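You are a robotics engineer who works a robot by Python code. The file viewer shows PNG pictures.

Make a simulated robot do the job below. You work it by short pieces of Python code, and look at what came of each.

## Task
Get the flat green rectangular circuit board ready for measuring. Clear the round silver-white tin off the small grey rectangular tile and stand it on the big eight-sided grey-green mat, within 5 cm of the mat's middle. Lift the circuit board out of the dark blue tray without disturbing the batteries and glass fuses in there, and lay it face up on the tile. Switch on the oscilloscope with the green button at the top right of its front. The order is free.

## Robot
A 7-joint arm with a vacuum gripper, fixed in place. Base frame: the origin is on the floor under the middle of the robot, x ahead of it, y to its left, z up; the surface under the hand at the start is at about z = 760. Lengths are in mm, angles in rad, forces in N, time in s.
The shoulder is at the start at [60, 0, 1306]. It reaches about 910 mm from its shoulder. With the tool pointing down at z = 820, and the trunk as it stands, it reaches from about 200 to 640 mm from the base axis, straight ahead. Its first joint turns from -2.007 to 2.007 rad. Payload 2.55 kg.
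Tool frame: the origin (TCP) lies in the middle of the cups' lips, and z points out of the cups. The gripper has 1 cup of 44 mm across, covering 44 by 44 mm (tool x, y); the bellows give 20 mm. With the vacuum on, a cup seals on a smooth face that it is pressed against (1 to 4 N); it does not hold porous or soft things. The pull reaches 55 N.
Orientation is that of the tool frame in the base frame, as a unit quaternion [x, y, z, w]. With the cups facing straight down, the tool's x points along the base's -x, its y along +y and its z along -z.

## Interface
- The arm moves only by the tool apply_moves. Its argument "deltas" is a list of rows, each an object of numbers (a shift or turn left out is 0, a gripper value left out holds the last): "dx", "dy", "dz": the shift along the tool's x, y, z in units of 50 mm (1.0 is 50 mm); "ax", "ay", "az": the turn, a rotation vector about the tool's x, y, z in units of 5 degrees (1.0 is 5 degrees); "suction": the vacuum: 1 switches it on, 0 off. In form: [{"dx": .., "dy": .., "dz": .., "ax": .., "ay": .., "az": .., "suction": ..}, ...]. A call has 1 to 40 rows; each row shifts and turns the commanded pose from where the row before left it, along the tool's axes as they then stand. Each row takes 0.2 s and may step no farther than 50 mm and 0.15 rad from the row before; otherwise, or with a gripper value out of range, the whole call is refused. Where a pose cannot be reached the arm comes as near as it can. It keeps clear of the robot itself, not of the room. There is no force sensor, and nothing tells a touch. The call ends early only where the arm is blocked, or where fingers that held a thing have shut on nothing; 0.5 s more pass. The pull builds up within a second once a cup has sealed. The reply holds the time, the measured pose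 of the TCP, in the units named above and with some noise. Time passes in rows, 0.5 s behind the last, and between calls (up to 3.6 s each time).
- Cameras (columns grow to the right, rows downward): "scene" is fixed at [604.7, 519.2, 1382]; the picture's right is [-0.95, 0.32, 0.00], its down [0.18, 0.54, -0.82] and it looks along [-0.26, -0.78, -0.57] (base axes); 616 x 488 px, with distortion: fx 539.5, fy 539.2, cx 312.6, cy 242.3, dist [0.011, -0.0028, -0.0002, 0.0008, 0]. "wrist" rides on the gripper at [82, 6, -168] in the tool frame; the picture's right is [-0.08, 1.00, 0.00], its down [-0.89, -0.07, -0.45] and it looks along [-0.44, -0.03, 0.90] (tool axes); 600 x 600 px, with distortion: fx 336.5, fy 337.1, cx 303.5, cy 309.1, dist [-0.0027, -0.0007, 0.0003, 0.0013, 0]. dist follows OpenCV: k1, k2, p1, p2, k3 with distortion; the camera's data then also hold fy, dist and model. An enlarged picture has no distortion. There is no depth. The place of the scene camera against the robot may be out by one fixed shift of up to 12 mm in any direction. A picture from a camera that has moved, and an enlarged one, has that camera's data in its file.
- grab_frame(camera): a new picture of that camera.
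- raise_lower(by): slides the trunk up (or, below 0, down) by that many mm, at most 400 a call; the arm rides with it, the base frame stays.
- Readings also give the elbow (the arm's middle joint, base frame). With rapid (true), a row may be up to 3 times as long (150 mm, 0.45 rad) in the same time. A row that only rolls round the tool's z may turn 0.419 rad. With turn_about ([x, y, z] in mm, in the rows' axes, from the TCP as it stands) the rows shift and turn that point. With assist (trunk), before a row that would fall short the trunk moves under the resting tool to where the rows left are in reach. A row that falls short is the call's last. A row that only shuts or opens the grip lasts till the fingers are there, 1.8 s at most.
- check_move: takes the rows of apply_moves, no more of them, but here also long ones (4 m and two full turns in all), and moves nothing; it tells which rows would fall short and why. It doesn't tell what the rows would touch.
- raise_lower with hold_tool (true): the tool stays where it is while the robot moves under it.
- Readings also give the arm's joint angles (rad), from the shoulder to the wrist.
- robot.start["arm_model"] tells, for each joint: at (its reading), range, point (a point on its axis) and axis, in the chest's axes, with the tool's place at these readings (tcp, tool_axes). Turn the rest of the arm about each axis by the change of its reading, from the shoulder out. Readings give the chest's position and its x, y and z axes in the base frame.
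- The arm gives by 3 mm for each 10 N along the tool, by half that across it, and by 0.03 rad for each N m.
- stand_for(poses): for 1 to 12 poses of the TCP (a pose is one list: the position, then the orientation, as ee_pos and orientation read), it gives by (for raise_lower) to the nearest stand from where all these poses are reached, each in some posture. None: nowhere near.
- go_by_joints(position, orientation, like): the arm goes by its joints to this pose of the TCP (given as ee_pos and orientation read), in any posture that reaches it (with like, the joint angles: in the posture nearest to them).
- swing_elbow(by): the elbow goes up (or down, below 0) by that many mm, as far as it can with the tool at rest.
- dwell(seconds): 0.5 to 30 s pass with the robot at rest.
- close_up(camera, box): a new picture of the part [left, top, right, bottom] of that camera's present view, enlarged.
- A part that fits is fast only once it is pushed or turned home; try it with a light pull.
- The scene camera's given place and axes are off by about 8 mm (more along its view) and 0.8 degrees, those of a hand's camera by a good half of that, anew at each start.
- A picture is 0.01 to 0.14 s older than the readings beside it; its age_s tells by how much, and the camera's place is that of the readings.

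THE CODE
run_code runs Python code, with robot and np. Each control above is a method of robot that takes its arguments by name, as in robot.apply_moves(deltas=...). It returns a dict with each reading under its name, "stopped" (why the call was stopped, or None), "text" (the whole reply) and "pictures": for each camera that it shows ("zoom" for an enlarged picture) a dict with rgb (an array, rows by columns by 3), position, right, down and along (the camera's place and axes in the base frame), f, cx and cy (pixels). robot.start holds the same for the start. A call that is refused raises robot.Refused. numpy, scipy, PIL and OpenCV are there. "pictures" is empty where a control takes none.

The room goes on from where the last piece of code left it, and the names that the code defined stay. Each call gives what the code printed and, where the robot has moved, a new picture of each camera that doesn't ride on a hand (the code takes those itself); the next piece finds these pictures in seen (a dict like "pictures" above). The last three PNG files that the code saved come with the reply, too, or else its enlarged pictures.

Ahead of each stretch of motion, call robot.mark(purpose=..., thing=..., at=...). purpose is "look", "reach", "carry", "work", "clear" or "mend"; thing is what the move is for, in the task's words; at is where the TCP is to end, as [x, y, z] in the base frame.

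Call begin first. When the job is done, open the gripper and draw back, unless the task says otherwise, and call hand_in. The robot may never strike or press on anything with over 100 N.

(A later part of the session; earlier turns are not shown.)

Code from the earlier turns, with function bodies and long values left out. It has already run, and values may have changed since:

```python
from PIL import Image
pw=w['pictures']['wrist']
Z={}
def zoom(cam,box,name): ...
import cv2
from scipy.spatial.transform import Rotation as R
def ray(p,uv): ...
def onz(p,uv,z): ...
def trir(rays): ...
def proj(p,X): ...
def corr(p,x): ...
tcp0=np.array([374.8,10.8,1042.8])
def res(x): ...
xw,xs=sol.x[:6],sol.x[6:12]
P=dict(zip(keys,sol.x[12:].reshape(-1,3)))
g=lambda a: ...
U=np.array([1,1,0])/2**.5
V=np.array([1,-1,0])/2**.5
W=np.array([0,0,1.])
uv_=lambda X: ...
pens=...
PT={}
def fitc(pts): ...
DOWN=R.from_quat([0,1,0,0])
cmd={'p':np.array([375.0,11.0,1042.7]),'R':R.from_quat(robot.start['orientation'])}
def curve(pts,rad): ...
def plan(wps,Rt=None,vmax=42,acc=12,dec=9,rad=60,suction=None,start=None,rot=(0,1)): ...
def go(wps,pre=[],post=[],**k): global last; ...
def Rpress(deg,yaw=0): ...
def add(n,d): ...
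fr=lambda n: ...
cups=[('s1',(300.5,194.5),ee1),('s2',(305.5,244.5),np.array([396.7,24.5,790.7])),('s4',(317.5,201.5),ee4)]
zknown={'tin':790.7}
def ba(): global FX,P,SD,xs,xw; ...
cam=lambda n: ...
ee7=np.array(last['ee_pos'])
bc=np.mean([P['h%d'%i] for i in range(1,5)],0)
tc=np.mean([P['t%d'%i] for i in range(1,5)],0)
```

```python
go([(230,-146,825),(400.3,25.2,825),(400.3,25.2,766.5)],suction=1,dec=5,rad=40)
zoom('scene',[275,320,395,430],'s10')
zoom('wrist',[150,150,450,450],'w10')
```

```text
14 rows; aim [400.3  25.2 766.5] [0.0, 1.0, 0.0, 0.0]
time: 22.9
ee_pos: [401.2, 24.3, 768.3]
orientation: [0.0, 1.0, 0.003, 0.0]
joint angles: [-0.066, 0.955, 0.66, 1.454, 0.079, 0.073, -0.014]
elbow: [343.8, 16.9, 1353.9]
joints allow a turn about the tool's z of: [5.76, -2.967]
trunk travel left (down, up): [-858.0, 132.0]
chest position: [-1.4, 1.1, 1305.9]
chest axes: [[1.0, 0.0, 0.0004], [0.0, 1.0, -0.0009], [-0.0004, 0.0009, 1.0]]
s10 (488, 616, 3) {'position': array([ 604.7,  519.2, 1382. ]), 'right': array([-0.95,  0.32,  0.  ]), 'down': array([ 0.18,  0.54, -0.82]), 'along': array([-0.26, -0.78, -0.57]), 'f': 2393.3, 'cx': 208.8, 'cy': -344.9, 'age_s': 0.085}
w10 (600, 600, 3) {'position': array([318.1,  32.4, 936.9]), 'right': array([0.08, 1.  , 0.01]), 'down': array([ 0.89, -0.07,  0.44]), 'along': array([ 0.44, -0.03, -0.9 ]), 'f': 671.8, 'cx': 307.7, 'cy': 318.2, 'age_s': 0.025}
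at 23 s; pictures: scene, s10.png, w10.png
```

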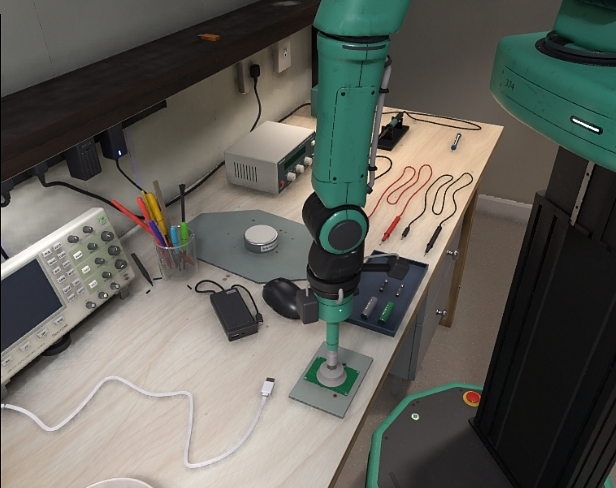

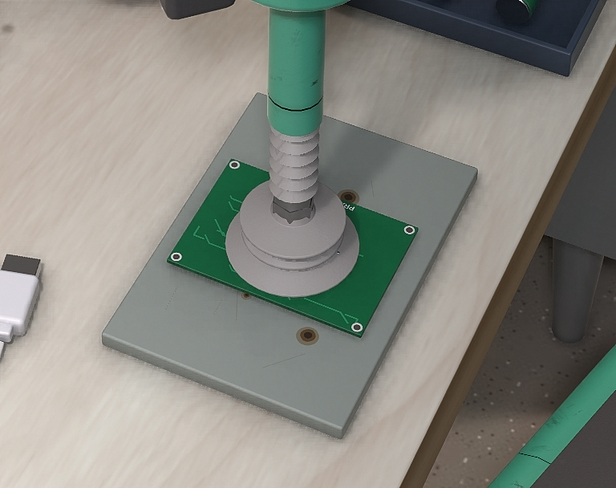

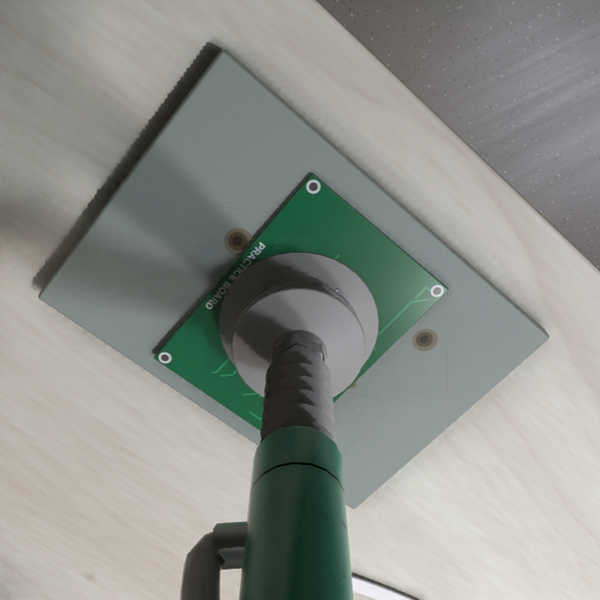

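```python
pl=np.array([P[k] for k in['zoom','ch2','ch1','run','auto','once','math']]);c0=pl.mean(0);n=np.linalg.svd(pl-c0)[2][2];n*=np.sign(n@V)
print('into panel',uv_(n),np.degrees(np.arcsin(n[2])),np.degrees(np.arctan2(n@U,n@V)),(pl-c0)@n)
eu=np.cross(W,n);eu/=np.linalg.norm(eu);eh=np.cross(n,eu);print(eu,eh)
for k in['pow','sec','trig','zoom','ext']:print(k,np.array([eu,eh,n])@(P[k]-P['pow']))
for k,(a,b) in pens.items():PT[k]=trir([ray(cam('wp'),a),ray(cam('sp'),b)])[0];print(k,np.array([eu,eh,n])@(PT[k]-P['pow']))
cw=corr(pw,xw)
for uv in [(257,414),(242,430),(238,480),(185,535),(135,598)]:
    o,d=ray(cw,uv);X=o+d*(tcp0[0]-o[0])/d[0];print('hose',DOWN.inv().apply(X-tcp0))
def toolpts():
    a=np.linspace(0,2*np.pi,24);o=[]
    for z,r in [(0,22),(-8,18),(-16,18)]+[(z,10) for z in range(-20,-115,-8)]+[(z,33) for z in range(-112,-160,-10)]+[(z,48) for z in range(-160,-320,-15)]:o+=list(np.c_[r*np.cos(a),r*np.sin(a),np.full(24,z)])
    o+=[(0,-22,-75),(0,-22,-95),(0,-35,-110),(0,-48,-125)]+[(x,y,z) for x in(70,120) for y in(-25,35) for z in(-155,-205)]
    return np.array(o,float)
TP=toolpts()
def sim(rows,st):
    p,Rc=st['p'].copy(),st['R'];out=[]
    for r in rows:
        p=p+Rc.apply([r.get(k,0)*50 for k in('dx','dy','dz')]);Rc=Rc*R.from_rotvec(np.radians([r.get(k,0)*5 for k in('ax','ay','az')]));out.append((p,Rc))
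    return out
touch=P['pow']+eh*17.5-eu*2
for pitch in (13,15):
  for back in (35,50):
    Rp=Rpress(pitch,-1);pre=touch-n*back
    r0,e0=plan([(400.3,25.2,795)],acc=9,dec=25)
    rows,e=plan([(415,15,850),pre-n*80+U*25,pre],Rt=Rp,start=e0,rad=90,rot=(0.03,0.98),vmax=45)
    r2,_=plan([touch+n*8],start=e)
    print(pitch,back,len(rows),robot.check_move(deltas=r0+rows+r2)['text'])
for p,Rc in sim(rows+r2,e0):
    T=Rc.apply(TP)+p;dm={k:np.linalg.norm(T-v,axis=1).min() for k,v in PT.items()};k=min(dm,key=dm.get);print(uv_(p),round(T[:,2].min()),k,round(dm[k]))
```

```text
into panel [-0.02  0.97 -0.26] -15.017838639591227 -1.0457021903138866 [ 0.23 -0.47  0.39  0.1  -0.08  0.09 -0.25]
[ 0.72  0.69 -0.  ] [ 0.18 -0.19  0.97]
pow [0. 0. 0.]
sec [  9.16 -27.75 -10.75]
trig [35.22 -1.04 -9.24]
zoom [ 67.88 -29.41   0.65]
ext [  36.12 -110.78   -8.51]
red1 [-42.2   10.61  13.91]
red2 [-50.49  12.44 -43.33]
yel [-95.05  -1.75 -16.26]
yel2 [-79.38  10.83 -22.69]
ruler [-109.66   15.38  -26.23]
brush [-132.9    -4.07  -62.81]
green [-81.13 -52.38 -88.7 ]
cyan [-61.29 -50.2  -81.63]
blue [-36.7  -24.   -64.37]
stick [-36.76 -12.19 -83.05]
hose [  0.   -14.92 -77.4 ]
hose [  0.   -19.18 -84.5 ]
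hose [   0.    -17.34 -103.4 ]
hose [   0.    -28.21 -118.01]
hose [   0.    -35.23 -130.75]
13 35 16 every row is in reach
13 50 16 every row is in reach
15 35 16 every row is in reach
15 50 16 every row is in reach
[301.25 267.33 801.53] 802 stick 304
[302.12 273.11 817.13] 816 stick 306
[302.89 289.17 838.04] 835 green 305
[303.08 318.43 859.4 ] 854 green 276
[302.73 351.4  875.7 ] 868 cyan 245
[302.1  385.68 889.07] 879 cyan 213
[301.45 420.08 902.14] 890 stick 182
[300.79 454.48 915.21] 901 stick 150
[300.14 488.88 928.28] 912 stick 121
[298.65 523.76 939.87] 922 stick 93
[295.05 559.53 947.6 ] 919 stick 67
[289.35 592.77 950.04] 902 stick 43
[282.92 618.35 947.84] 886 stick 32
[277.19 636.14 943.77] 872 stick 32
[273.5  646.94 940.88] 865 red2 30
[272.12 650.99 939.79] 864 red2 28
[272.   657.53 938.03] 862 red2 27
[271.71 673.39 933.78] 858 red2 31
[271.38 691.6  928.89] 853 red1 29
[271.17 702.8  925.89] 850 red1 21
[271.09 707.   924.76] 849 red1 20
at 23 s; pictures: scene
```

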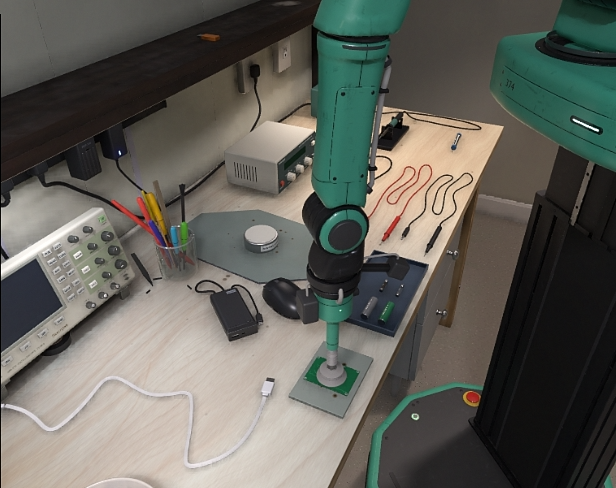

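```python
robot.mark(purpose='clear',thing='green circuit board',at=[400.3,25.2,795])
go([(400.3,25.2,795)],pre=[{'suction':0}]*3,suction=0,acc=9,dec=25)
p=zoom('scene',[275,320,395,430],'s11')
a=p['rgb'].astype(int);gm=lambda a:(a[...,1]>a[...,0]+35)&(a[...,1]>a[...,2]+15)
b=Z['s10']['rgb'].astype(int);stay=gm(a)[300:340,300:370].sum()/gm(b)[300:340,300:370].sum();print('board stayed',stay)
if stay>0.8:
    Rp=Rpress(13,-1);pre=touch-n*35
    robot.mark(purpose='reach',thing='green power button of the oscilloscope',at=[float(v) for v in touch])
    go([(415,15,850),pre-n*80+U*25,pre],Rt=Rp,rad=90,rot=(0.03,0.98),vmax=45,suction=0)
    ee12=np.array(last['ee_pos'])
    zoom('scene',[60,180,160,280],'s12')
    zoom('wrist',[200,80,500,380],'w12')
    print(proj(cam('s12'),ee12))
    for k in['pow','zoom','ch2','ch1','auto','math','ext']:print(k,proj(cam('w12'),P[k]))
```

```text
3 rows; aim [400.3  25.2 795. ] [0.0, 1.0, 0.0, 0.0]
time: 25.7
ee_pos: [400.6, 25.5, 794.9]
orientation: [-0.001, 1.0, 0.002, -0.001]
joint angles: [-0.066, 0.859, 0.66, 1.534, 0.059, 0.087, 0.007]
elbow: [336.8, 17.5, 1381.7]
joints allow a turn about the tool's z of: [5.76, -2.967]
trunk travel left (down, up): [-858.0, 132.0]
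chest position: [2.3, 1.3, 1305.1]
chest axes: [[1.0, 0.0, -0.0011], [0.0, 1.0, -0.0012], [0.0011, 0.0012, 1.0]]
s11 (488, 616, 3) {'position': array([ 604.7,  519.2, 1382. ]), 'right': array([-0.95,  0.32,  0.  ]), 'down': array([ 0.18,  0.54, -0.82]), 'along': array([-0.26, -0.78, -0.57]), 'f': 2393.3, 'cx': 208.8, 'cy': -344.9, 'age_s': 0.094}
board stayed 1.0500297796307325
16 rows; aim [ 662.79 -278.33  935.9 ] [0.3058, 0.7204, -0.2432, 0.573]
time: 30.0
ee_pos: [662.0, -280.3, 935.6]
orientation: [0.306, 0.722, -0.241, 0.571]
joint angles: [0.215, 1.049, 1.267, 0.265, -2.381, 0.892, 2.758]
elbow: [280.4, -47.8, 1244.3]
joints allow a turn about the tool's z of: [0.175, -5.76]
trunk travel left (down, up): [-858.0, 132.0]
chest position: [2.0, -0.0, 1301.4]
chest axes: [[1.0, 0.0, -0.0012], [0.0, 1.0, -0.0006], [0.0012, 0.0006, 1.0]]
s12 (488, 616, 3) {'position': array([ 604.7,  519.2, 1382. ]), 'right': array([-0.95,  0.32,  0.  ]), 'down': array([ 0.18,  0.54, -0.82]), 'along': array([-0.26, -0.78, -0.57]), 'f': 2630.1, 'cx': 1294.7, 'cy': 303.6, 'age_s': 0.085}
w12 (600, 600, 3) {'position': array([ 540.8, -144.3,  893.9]), 'right': array([0.73, 0.68, 0.08]), 'down': array([-0.21,  0.11,  0.97]), 'along': array([ 0.65, -0.72,  0.22]), 'f': 671.8, 'cx': 207.6, 'cy': 458.2, 'age_s': 0.025}
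[326.5  137.38]
pow [203.63 365.66]
zoom [428.23 250.53]
ch2 [436.46 147.47]
ch1 [443.27  22.65]
auto [497.05 348.78]
math [537.36  33.18]
ext [ 324.43 -103.53]
at 30 s; pictures: scene, s11.png, s12.png, w12.png
```

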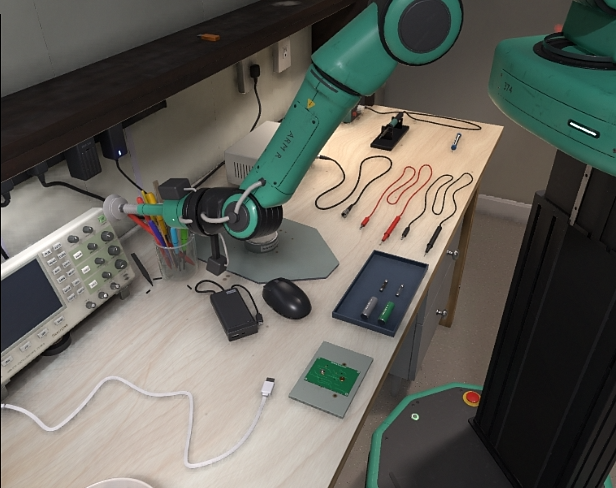

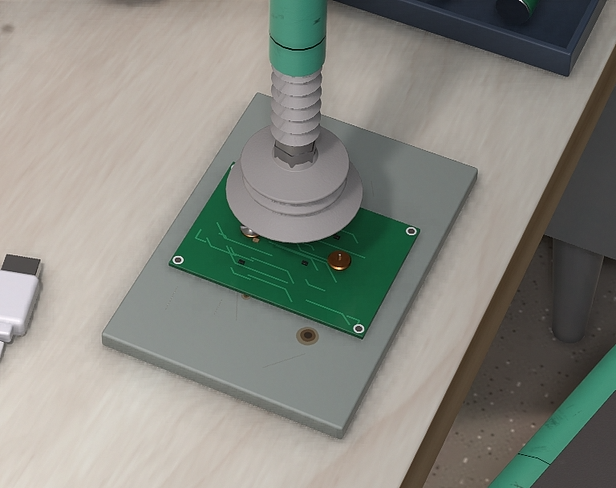

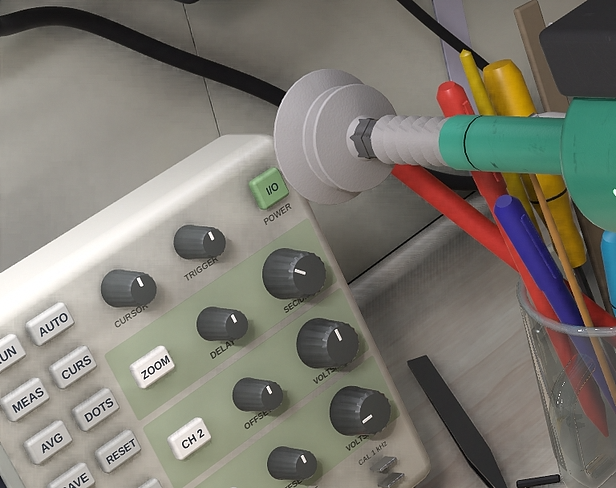

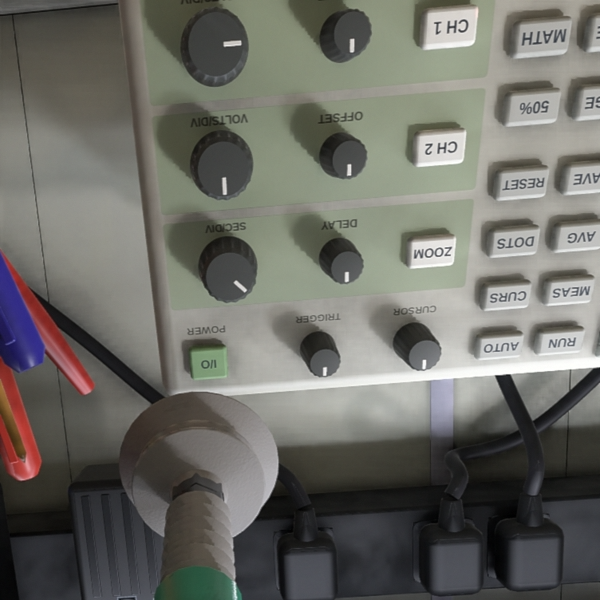

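```python
add('w12',dict(pow=(208.5,363),zoom=(433,251),ch2=(441.5,147),ch1=(448.5,26),auto=(500.5,347),math=(543,37),run=(562,341)))
add('s12',dict(pow=(272,189),zoom=(155,368),ch2=(192,439),auto=(54,323)))
cups.append(('s12',(325,137),ee12))
ba()
pl=np.array([P[k] for k in['zoom','ch2','ch1','run','auto','once','math']]);c0=pl.mean(0);n=np.linalg.svd(pl-c0)[2][2];n*=np.sign(n@V)
print('into panel',np.degrees(np.arcsin(n[2])),np.degrees(np.arctan2(n@U,n@V)),(pl-c0)@n)
eu=np.cross(W,n);eu/=np.linalg.norm(eu);eh=np.cross(n,eu);E=np.array([eu,eh,n])
print(P['pow'],SD['pow'],'ee',E@(ee12-P['pow']),'cmd',E@(cmd['p']-P['pow']),'zoom',E@(P['zoom']-P['pow']))
touch=P['pow']+eh*17-eu*2
r2,_=plan([touch+n*8]);print(robot.check_move(deltas=r2)['text'])
zoom('scene',[95,195,135,235],'s12b')
zoom('wrist',[265,225,345,305],'w12b')
```

```text
[ 0.69 -1.85 -1.68] [0.2  0.42 0.08] [ 7.31 -4.39 -8.16] [-0.35  0.11  0.46] 41.75111868913486 172
into panel -15.434020624120166 -1.1026030508913118 [-0.02 -0.21  0.45  0.25 -0.15  0.03 -0.36]
[ 685.01 -298.02  909.55] [0.47 0.7  0.51] ee [ -4.3   17.47 -34.62] cmd [ -2.36  17.53 -35.53] zoom [ 67.94 -29.06   0.09]
every row is in reach
s12b (488, 616, 3) {'position': array([ 604.7,  519.2, 1382. ]), 'right': array([-0.95,  0.32,  0.  ]), 'down': array([ 0.18,  0.54, -0.82]), 'along': array([-0.26, -0.78, -0.57]), 'f': 6577.9, 'cx': 2715.6, 'cy': 576.6, 'age_s': 0.085}
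w12b (600, 600, 3) {'position': array([ 540.8, -144.3,  893.9]), 'right': array([0.73, 0.68, 0.08]), 'down': array([-0.21,  0.11,  0.97]), 'along': array([ 0.65, -0.72,  0.22]), 'f': 2521.3, 'cx': 289.0, 'cy': 629.8, 'age_s': 0.025}
at 30 s; pictures: scene, s12b.png, w12b.png
```

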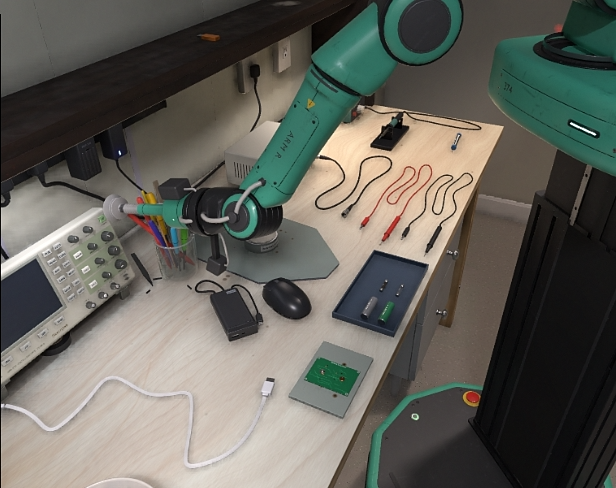

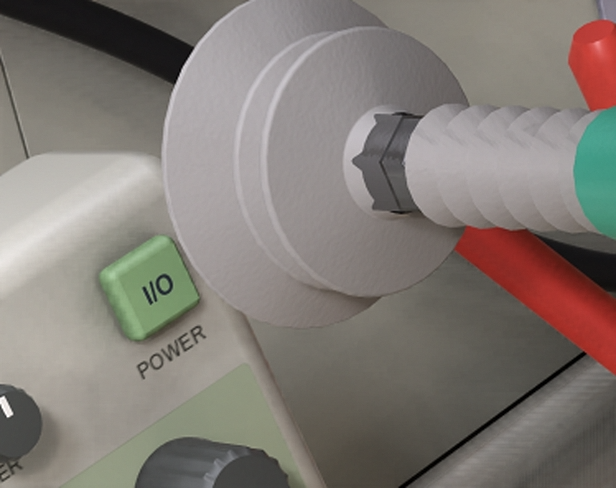

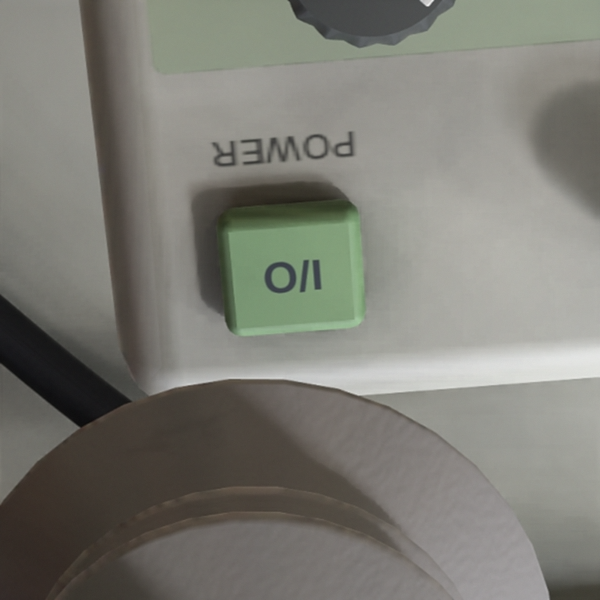

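```python
touch=P['pow']+eh*14.5-eu*1.5
robot.mark(purpose='work',thing='green power button of the oscilloscope',at=[float(v) for v in touch+n*2.2])
go([touch-n*18,touch+n*2.2],suction=0,acc=12,dec=3,rad=15)
print(E@(np.array(last['ee_pos'])-P['pow']))
zoom('scene',[0,180,170,350],'s13')
zoom('scene',[80,192,125,237],'s13b')
zoom('wrist',[200,80,500,380],'w13')
```

```text
6 rows; aim [ 688.07 -303.36  922.94] [0.3058, 0.7204, -0.2432, 0.573]
time: 31.7
ee_pos: [686.2, -303.6, 923.0]
orientation: [0.306, 0.723, -0.241, 0.57]
joint angles: [0.255, 1.234, 1.033, 0.264, -2.4, 0.841, 2.737]
elbow: [297.5, -64.6, 1223.7]
joints allow a turn about the tool's z of: [0.349, -5.76]
trunk travel left (down, up): [-858.0, 132.0]
chest position: [2.2, -0.2, 1301.2]
chest axes: [[1.0, 0.0, -0.0014], [0.0, 1.0, -0.0005], [0.0014, 0.0005, 1.0]]
[-3.01 14.26  1.09]
s13 (488, 616, 3) {'position': array([ 604.7,  519.2, 1382. ]), 'right': array([-0.95,  0.32,  0.  ]), 'down': array([ 0.18,  0.54, -0.82]), 'along': array([-0.26, -0.78, -0.57]), 'f': 1547.2, 'cx': 893.3, 'cy': 178.6, 'age_s': 0.094}
s13b (488, 616, 3) {'position': array([ 604.7,  519.2, 1382. ]), 'right': array([-0.95,  0.32,  0.  ]), 'down': array([ 0.18,  0.54, -0.82]), 'along': array([-0.26, -0.78, -0.57]), 'f': 5843.1, 'cx': 2581.5, 'cy': 544.7, 'age_s': 0.094}
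w13 (600, 600, 3) {'position': array([ 564.5, -168. ,  881.5]), 'right': array([0.73, 0.68, 0.08]), 'down': array([-0.21,  0.11,  0.97]), 'along': array([ 0.65, -0.72,  0.22]), 'f': 671.8, 'cx': 207.6, 'cy': 458.2, 'age_s': 0.034}
at 32 s; pictures: scene, s13.png, s13b.png, w13.png
```

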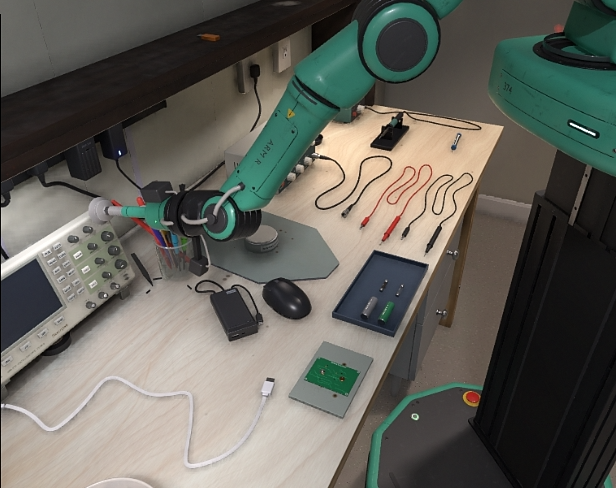

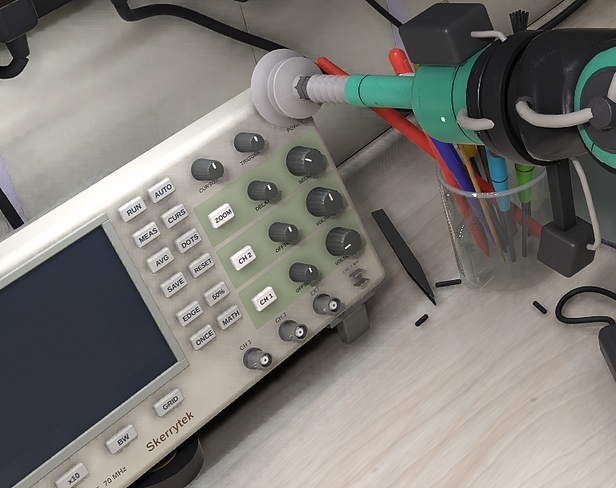

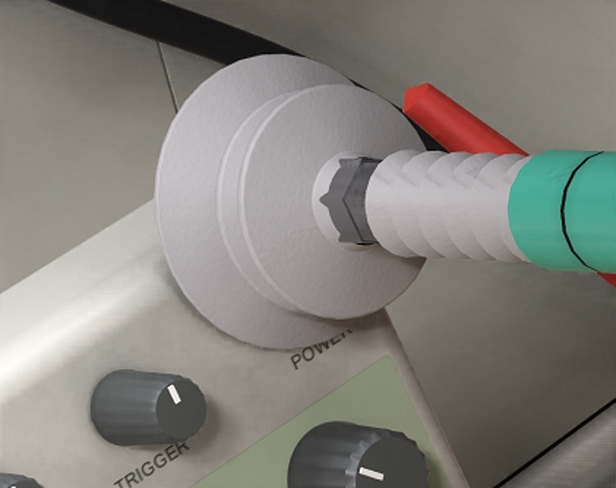

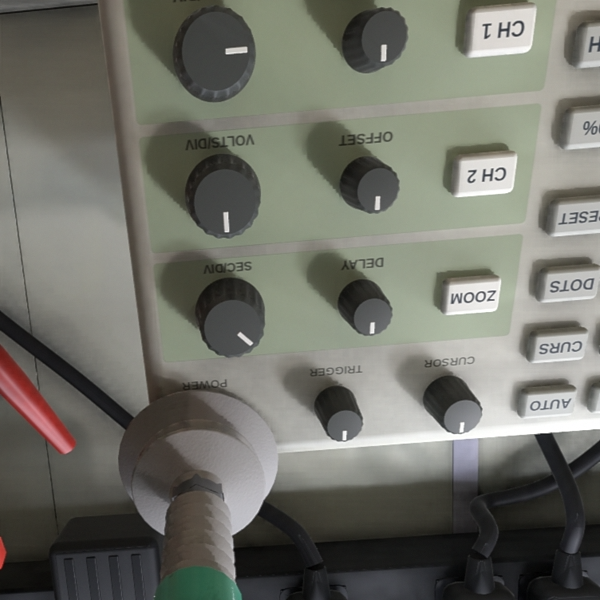

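```python
zoom('scene',[0,180,170,350],'s14')
p=zoom('wrist',[255,240,345,330],'w14')
ps_=[]
for i in range(6):
    q=robot.grab_frame(camera='wrist')['pictures']['wrist'];ps_.append(q['position'])
print(np.array(ps_))
```

```text
s14 (488, 616, 3) {'position': array([ 604.7,  519.2, 1382. ]), 'right': array([-0.95,  0.32,  0.  ]), 'down': array([ 0.18,  0.54, -0.82]), 'along': array([-0.26, -0.78, -0.57]), 'f': 1547.2, 'cx': 893.3, 'cy': 178.6, 'age_s': 0.094}
w14 (600, 600, 3) {'position': array([ 564.5, -168. ,  881.5]), 'right': array([0.73, 0.68, 0.08]), 'down': array([-0.21,  0.11,  0.97]), 'along': array([ 0.65, -0.72,  0.22]), 'f': 2241.9, 'cx': 323.4, 'cy': 460.3, 'age_s': 0.034}
[[ 564.5 -168.   881.5]
 [ 564.5 -168.   881.5]
 [ 564.5 -168.   881.5]
 [ 564.5 -168.   881.5]
 [ 564.5 -168.   881.5]
 [ 564.5 -168.   881.5]]
at 32 s; pictures: s14.png, w14.png
```

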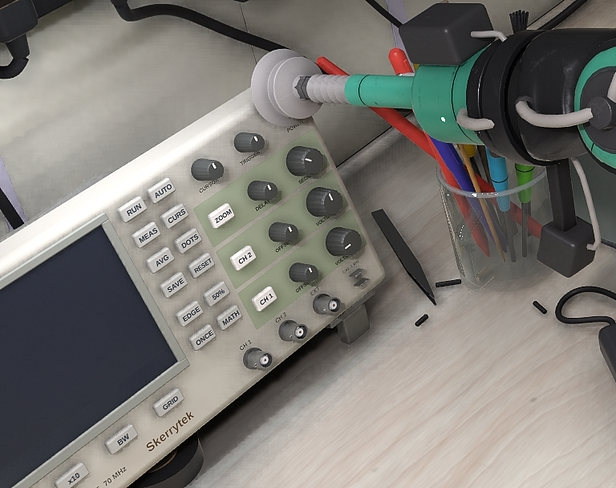

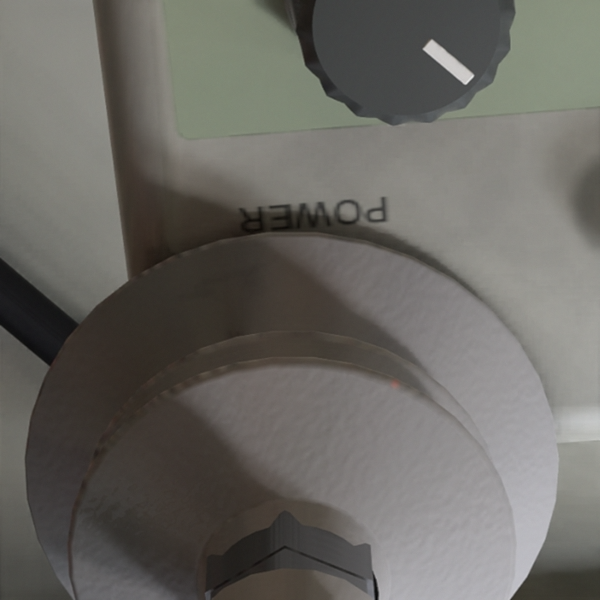

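```python
go([touch+n*4.0],suction=0)
print(E@(np.array(last['ee_pos'])-P['pow']))
zoom('scene',[0,180,170,350],'s15')
zoom('scene',[80,192,125,237],'s15b')
p=zoom('wrist',[255,240,345,330],'w15')
```

```text
1 rows; aim [ 689.28 -304.61  922.46] [0.3058, 0.7204, -0.2432, 0.573]
time: 32.5
ee_pos: [687.8, -306.0, 920.5]
orientation: [0.306, 0.723, -0.241, 0.571]
joint angles: [0.258, 1.244, 1.025, 0.258, -2.402, 0.838, 2.735]
elbow: [298.8, -62.6, 1224.2]
joints allow a turn about the tool's z of: [0.349, -5.76]
trunk travel left (down, up): [-858.0, 132.0]
chest position: [2.2, -0.3, 1301.3]
chest axes: [[1.0, 0.0, -0.0014], [0.0, 1.0, -0.0004], [0.0014, 0.0004, 1.0]]
[-3.52 12.61  4.5 ]
s15 (488, 616, 3) {'position': array([ 604.7,  519.2, 1382. ]), 'right': array([-0.95,  0.32,  0.  ]), 'down': array([ 0.18,  0.54, -0.82]), 'along': array([-0.26, -0.78, -0.57]), 'f': 1547.2, 'cx': 893.3, 'cy': 178.6, 'age_s': 0.096}
s15b (488, 616, 3) {'position': array([ 604.7,  519.2, 1382. ]), 'right': array([-0.95,  0.32,  0.  ]), 'down': array([ 0.18,  0.54, -0.82]), 'along': array([-0.26, -0.78, -0.57]), 'f': 5843.1, 'cx': 2581.5, 'cy': 544.7, 'age_s': 0.096}
w15 (600, 600, 3) {'position': array([ 566.5, -170. ,  879.2]), 'right': array([0.73, 0.68, 0.08]), 'down': array([-0.21,  0.11,  0.97]), 'along': array([ 0.65, -0.72,  0.22]), 'f': 2241.9, 'cx': 323.4, 'cy': 460.3, 'age_s': 0.036}
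at 33 s; pictures: scene, s15.png, s15b.png, w15.png
```

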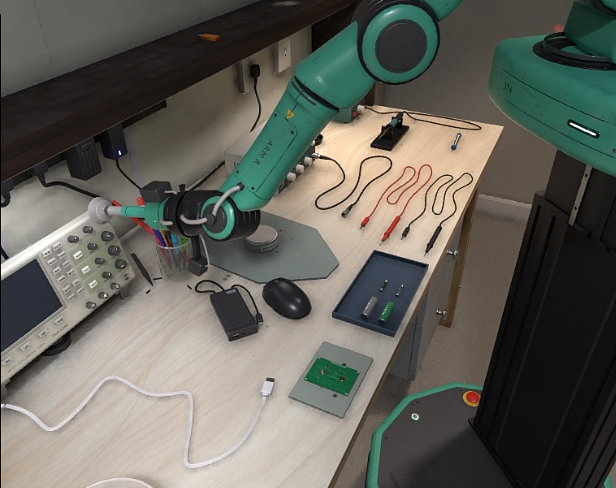

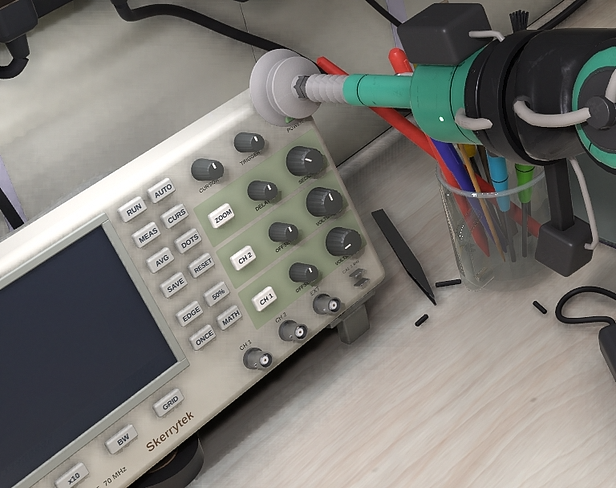

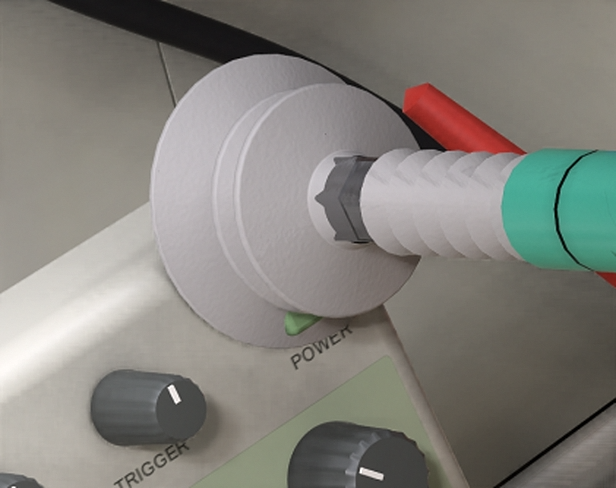

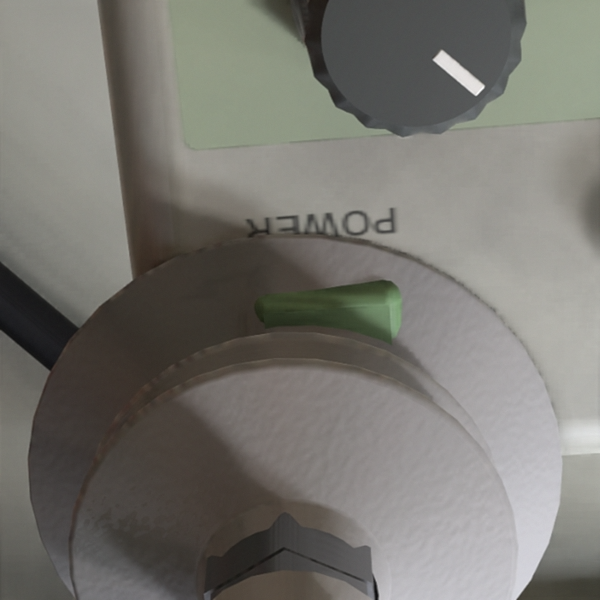

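```python
r=robot.dwell(seconds=1.5);print(r['text'],E@(np.array(r['ee_pos'])-P['pow']))
zoom('scene',[0,180,170,350],'s16')
zoom('scene',[80,192,125,237],'s16b')
zoom('wrist',[255,240,345,330],'w16')
def warp(src,dst):
    a,b=Z[src],Z[dst];s=b['f']/a['f'];M=np.array([[s,0,b['cx']-s*a['cx']],[0,s,b['cy']-s*a['cy']]])
    return cv2.warpAffine(a['rgb'],M,b['rgb'].shape[1::-1],flags=cv2.INTER_CUBIC)
ims=[cv2.resize(warp(k,'s15b')[230:380,240:390],None,fx=2.6,fy=2.6,interpolation=cv2.INTER_CUBIC) for k in['s12b','s13b','s15b','s16b']]
im2=[cv2.resize(warp(k,'w15')[150:600,100:550],(390,390),interpolation=cv2.INTER_CUBIC) for k in['w12b','w14','w15','w16']]
Image.fromarray(np.vstack([np.hstack(ims),np.hstack(im2)])).save('cmp.png')
Image.fromarray(Z['s16']['rgb']).save('s16.png')
```

```text
time: 34.0
ee_pos: [687.9, -305.5, 920.5]
orientation: [0.306, 0.723, -0.241, 0.571]
joint angles: [0.257, 1.244, 1.026, 0.26, -2.402, 0.84, 2.733]
elbow: [298.3, -61.9, 1224.8]
trunk travel left (down, up): [-858.0, 132.0]
chest position: [2.2, -0.2, 1301.3]
chest axes: [[1.0, 0.0, -0.0014], [0.0, 1.0, -0.0004], [0.0014, 0.0004, 1.0]] [-3.11 12.53  4.22]
s16 (488, 616, 3) {'position': array([ 604.7,  519.2, 1382. ]), 'right': array([-0.95,  0.32,  0.  ]), 'down': array([ 0.18,  0.54, -0.82]), 'along': array([-0.26, -0.78, -0.57]), 'f': 1547.2, 'cx': 893.3, 'cy': 178.6, 'age_s': 0.068}
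s16b (488, 616, 3) {'position': array([ 604.7,  519.2, 1382. ]), 'right': array([-0.95,  0.32,  0.  ]), 'down': array([ 0.18,  0.54, -0.82]), 'along': array([-0.26, -0.78, -0.57]), 'f': 5843.1, 'cx': 2581.5, 'cy': 544.7, 'age_s': 0.068}
w16 (600, 600, 3) {'position': array([ 566.6, -169.5,  879.2]), 'right': array([0.73, 0.68, 0.08]), 'down': array([-0.21,  0.11,  0.97]), 'along': array([ 0.65, -0.72,  0.22]), 'f': 2241.9, 'cx': 323.4, 'cy': 460.3, 'age_s': 0.041}
at 34 s; pictures: scene, w16.png, cmp.png, s16.png
```

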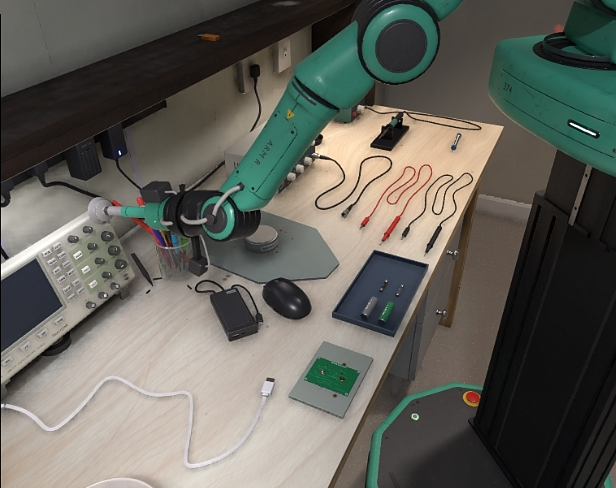

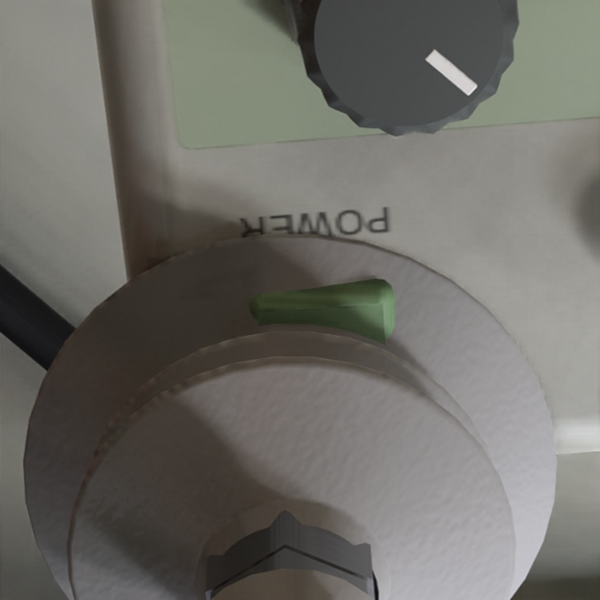

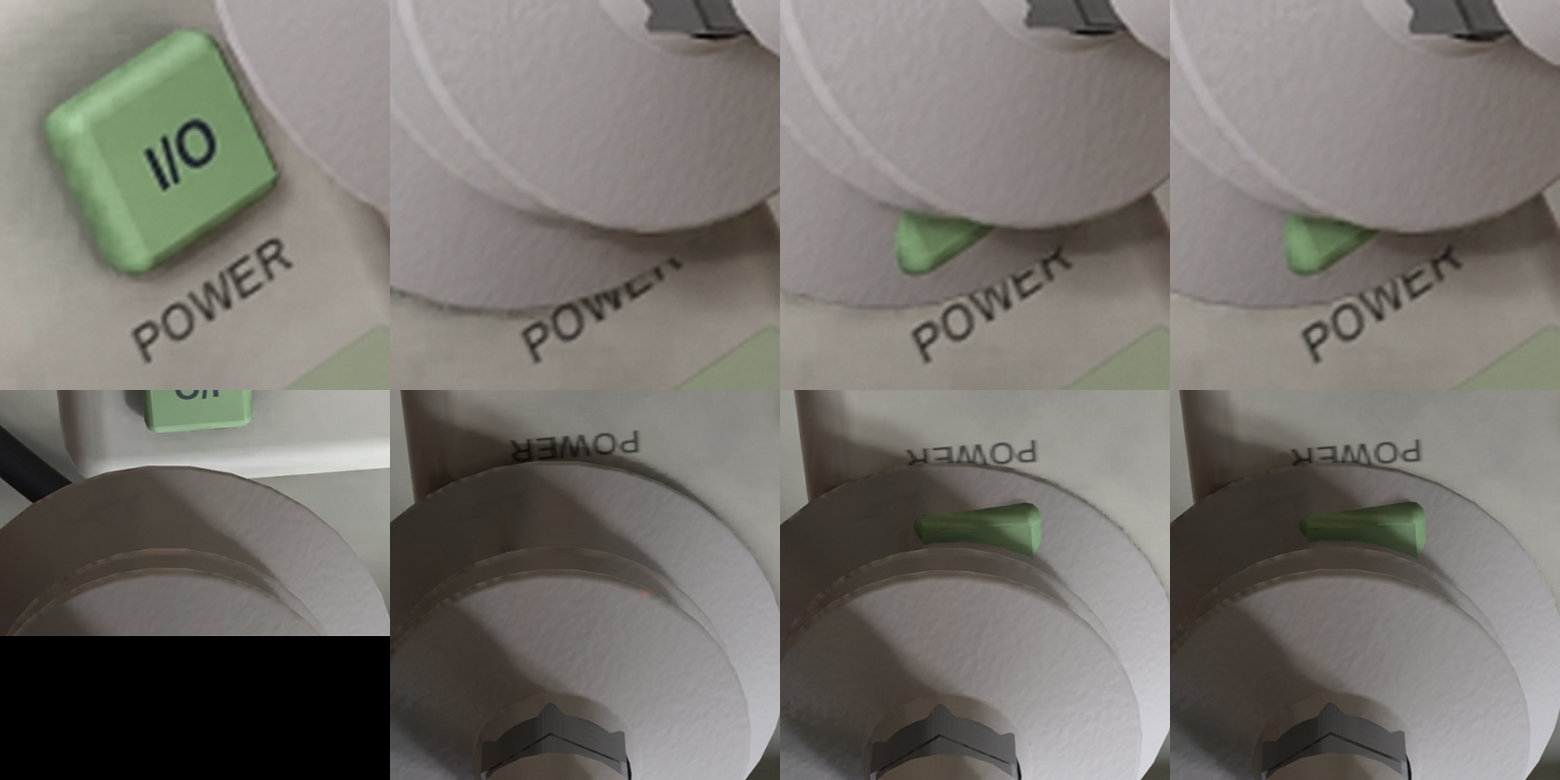

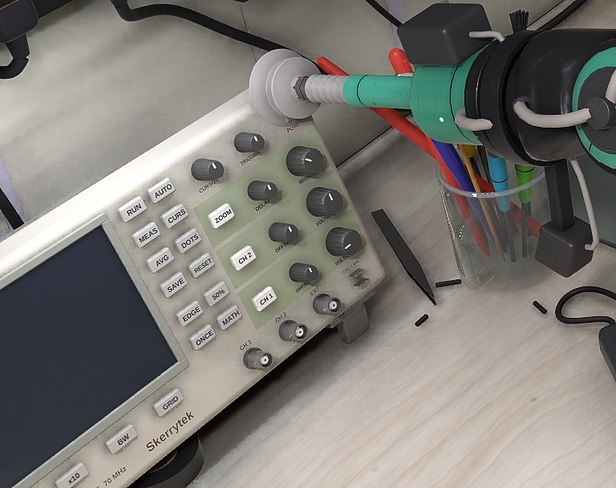

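```python
zoom('wrist',[210,215,400,405],'w17')
zoom('scene',[80,185,150,235],'s17')
a=warp('w9','w17');b=Z['w17']['rgb']
Image.fromarray(np.hstack([a,b])).save('cmp.png')
for nm in['s12','s17']:
    print(nm)
a=warp('s12','s17');Image.fromarray(np.vstack([a[100:400],Z['s17']['rgb'][100:400]])).resize((1232,1200),Image.LANCZOS).save('cmp2.png')
def onp(nm,uv,dn):
    o,d=ray(cam(nm),uv);X=o+d*((P['pow']+n*dn-o)@n)/(d@n);return E@(X-P['pow'])
FX['w12b']=FX['w12']
print([onp('w12b',uv,0.8) for uv in[(219,225),(360,215),(366,322),(226,332)]])
print('sec base',fitc([onp('w12',uv,3) for uv in[(199,268),(228,236),(257,266)]]),'top',fitc([onp('w12',uv,-11) for uv in[(203,278),(229,302),(254,277)]]))
print('trig',fitc([onp('w12',uv,3) for uv in[(301,351),(320,331),(340,350)]]))
print('edge',onp('w12',(230,392),5),onp('w12',(162,360),5))
```

```text
w17 (600, 600, 3) {'position': array([ 566.6, -169.5,  879.2]), 'right': array([0.73, 0.68, 0.08]), 'down': array([-0.21,  0.11,  0.97]), 'along': array([ 0.65, -0.72,  0.22]), 'f': 1061.6, 'cx': 295.6, 'cy': 297.1, 'age_s': 0.041}
s17 (488, 616, 3) {'position': array([ 604.7,  519.2, 1382. ]), 'right': array([-0.95,  0.32,  0.  ]), 'down': array([ 0.18,  0.54, -0.82]), 'along': array([-0.26, -0.78, -0.57]), 'f': 4757.6, 'cx': 2048.9, 'cy': 528.5, 'age_s': 0.068}
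s12
s17
[array([-5.67, -4.57,  0.8 ]), array([ 6.09, -4.46,  0.8 ]), array([5.98, 5.03, 0.8 ]), array([-5.94,  4.94,  0.8 ])]
sec base (array([  8.2 , -28.92]), np.float64(8.641147686412229)) top (array([  7.79, -29.09]), np.float64(7.1255564816050905))
trig (array([35.74, -0.52]), np.float64(6.181602849205698))
edge [ 6.31 12.26  5.  ] [-14.75  -0.62   5.  ]
at 34 s; pictures: s17.png, cmp.png, cmp2.png
```

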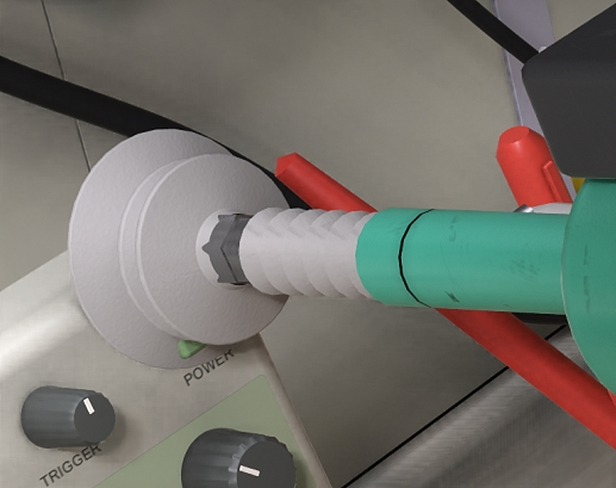

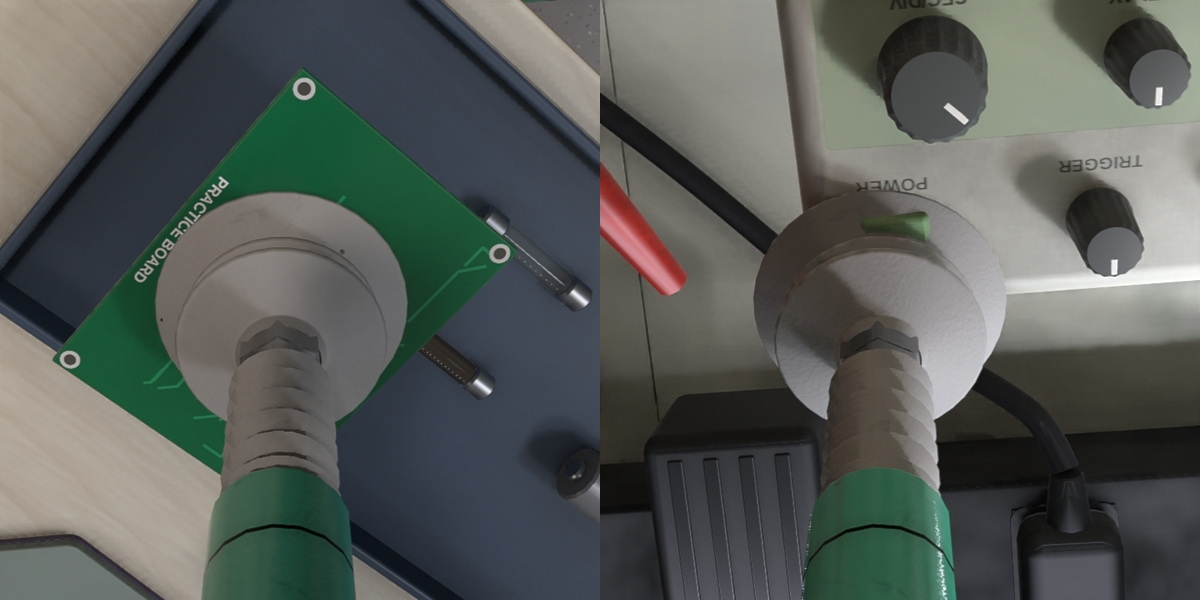

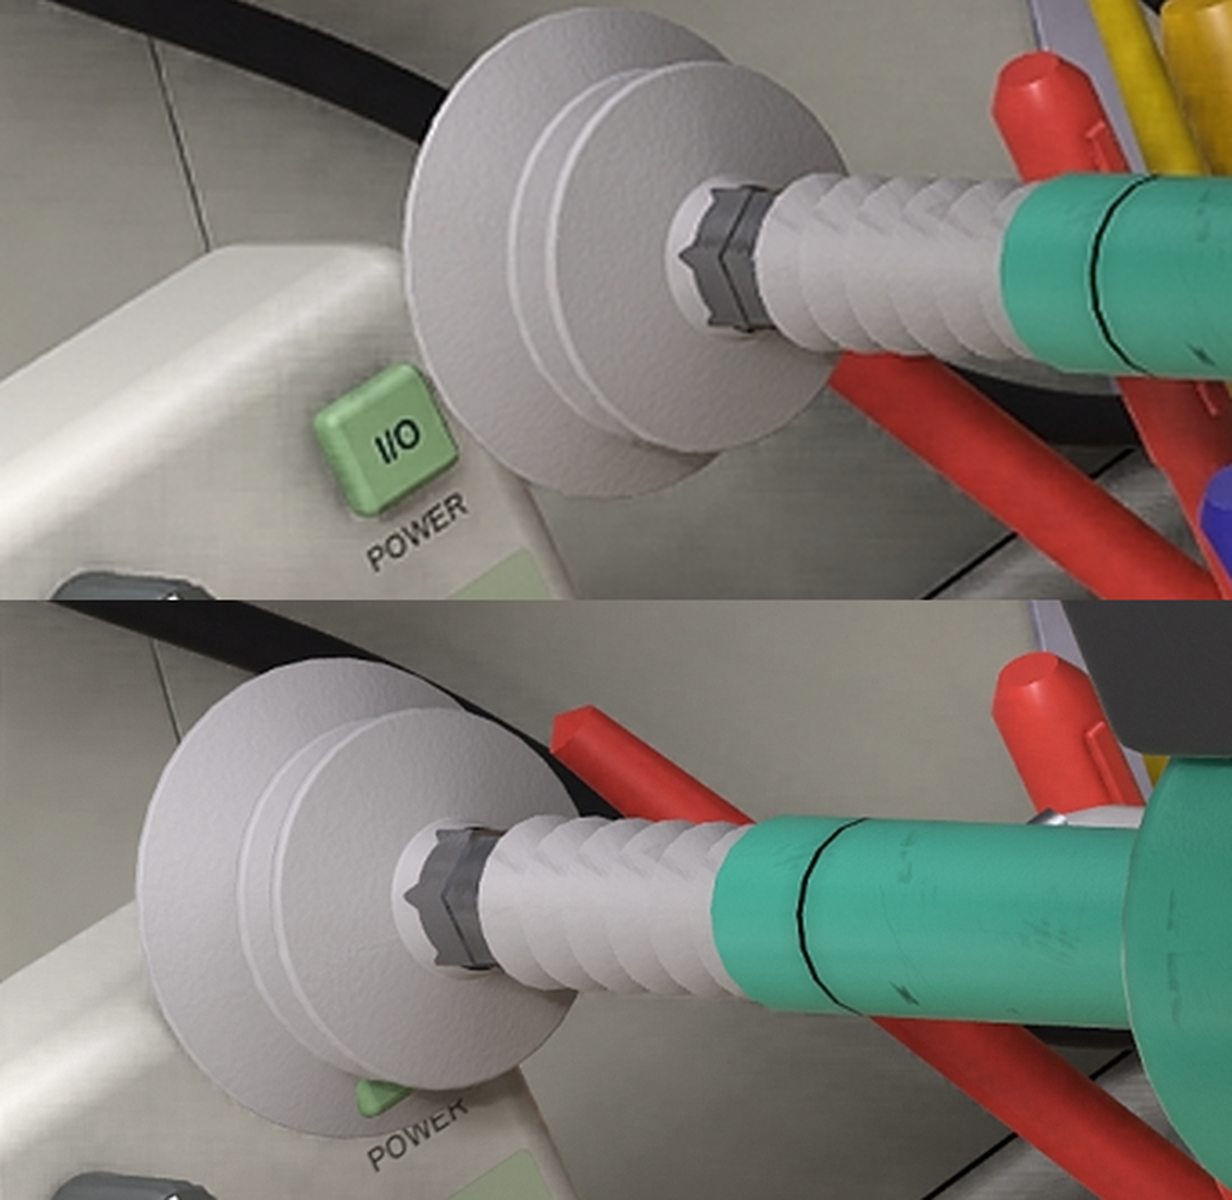

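```python
zoom('wrist',[200,80,500,380],'w18')
def rect(nm,dn,sc=6):
    us,hs=np.meshgrid(np.arange(-30,90,1/sc),np.arange(45,-70,-1/sc))
    X=P['pow']+us[...,None]*eu+hs[...,None]*eh+n*dn;uv=proj(cam(nm),X.reshape(-1,3)).reshape(*us.shape,2).astype(np.float32)
    return cv2.remap(Z[nm]['rgb'],uv[...,0],uv[...,1],cv2.INTER_CUBIC)
def cuppos(nm):
    A,B=[cv2.cvtColor(rect(k,3.1),cv2.COLOR_RGB2GRAY) for k in('w12',nm)];sh=[]
    for (u,h) in[(36,-12),(68,-12),(68,-29),(8,-42),(38,-41)]:
        x,y=int((u+30)*6),int((45-h)*6);t=A[y-16:y+16,x-50:x+50];m=cv2.matchTemplate(B[y-46:y+46,x-80:x+80],t,cv2.TM_CCOEFF_NORMED);_,v,_,l=cv2.minMaxLoc(m);sh.append([(l[0]-30)/6,-(l[1]-30)/6,v])
    sh=np.array(sh);print(sh)
    q=Z[nm];c=onp(nm,(q['cx']+q['f']*(-0.0134),q['cy']+q['f']*0.0115),3)
    return c[:2]-np.median(sh[:,:2],0)
q=cam('wc');print((proj(q,tcp0)-[q['cx'],q['cy']])/q['f'])
print(cuppos('w18'),'cmd',E@(cmd['p']-P['pow']))
Image.fromarray(np.hstack([rect('w12',3.1),rect('w18',3.1)])).save('cmp.png')
```

```text
w18 (600, 600, 3) {'position': array([ 566.6, -169.5,  879.2]), 'right': array([0.73, 0.68, 0.08]), 'down': array([-0.21,  0.11,  0.97]), 'along': array([ 0.65, -0.72,  0.22]), 'f': 671.8, 'cx': 207.6, 'cy': 458.2, 'age_s': 0.041}
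[-0.01  0.01]
[[ 1.   -1.17  0.97]
 [ 0.83 -1.33  0.99]
 [ 1.   -1.    0.98]
 [ 1.17 -1.    0.99]
 [ 1.   -1.17  0.98]]
[-3.23 13.28] cmd [-1.5 14.5  4. ]
at 34 s; pictures: w18.png, cmp.png
```

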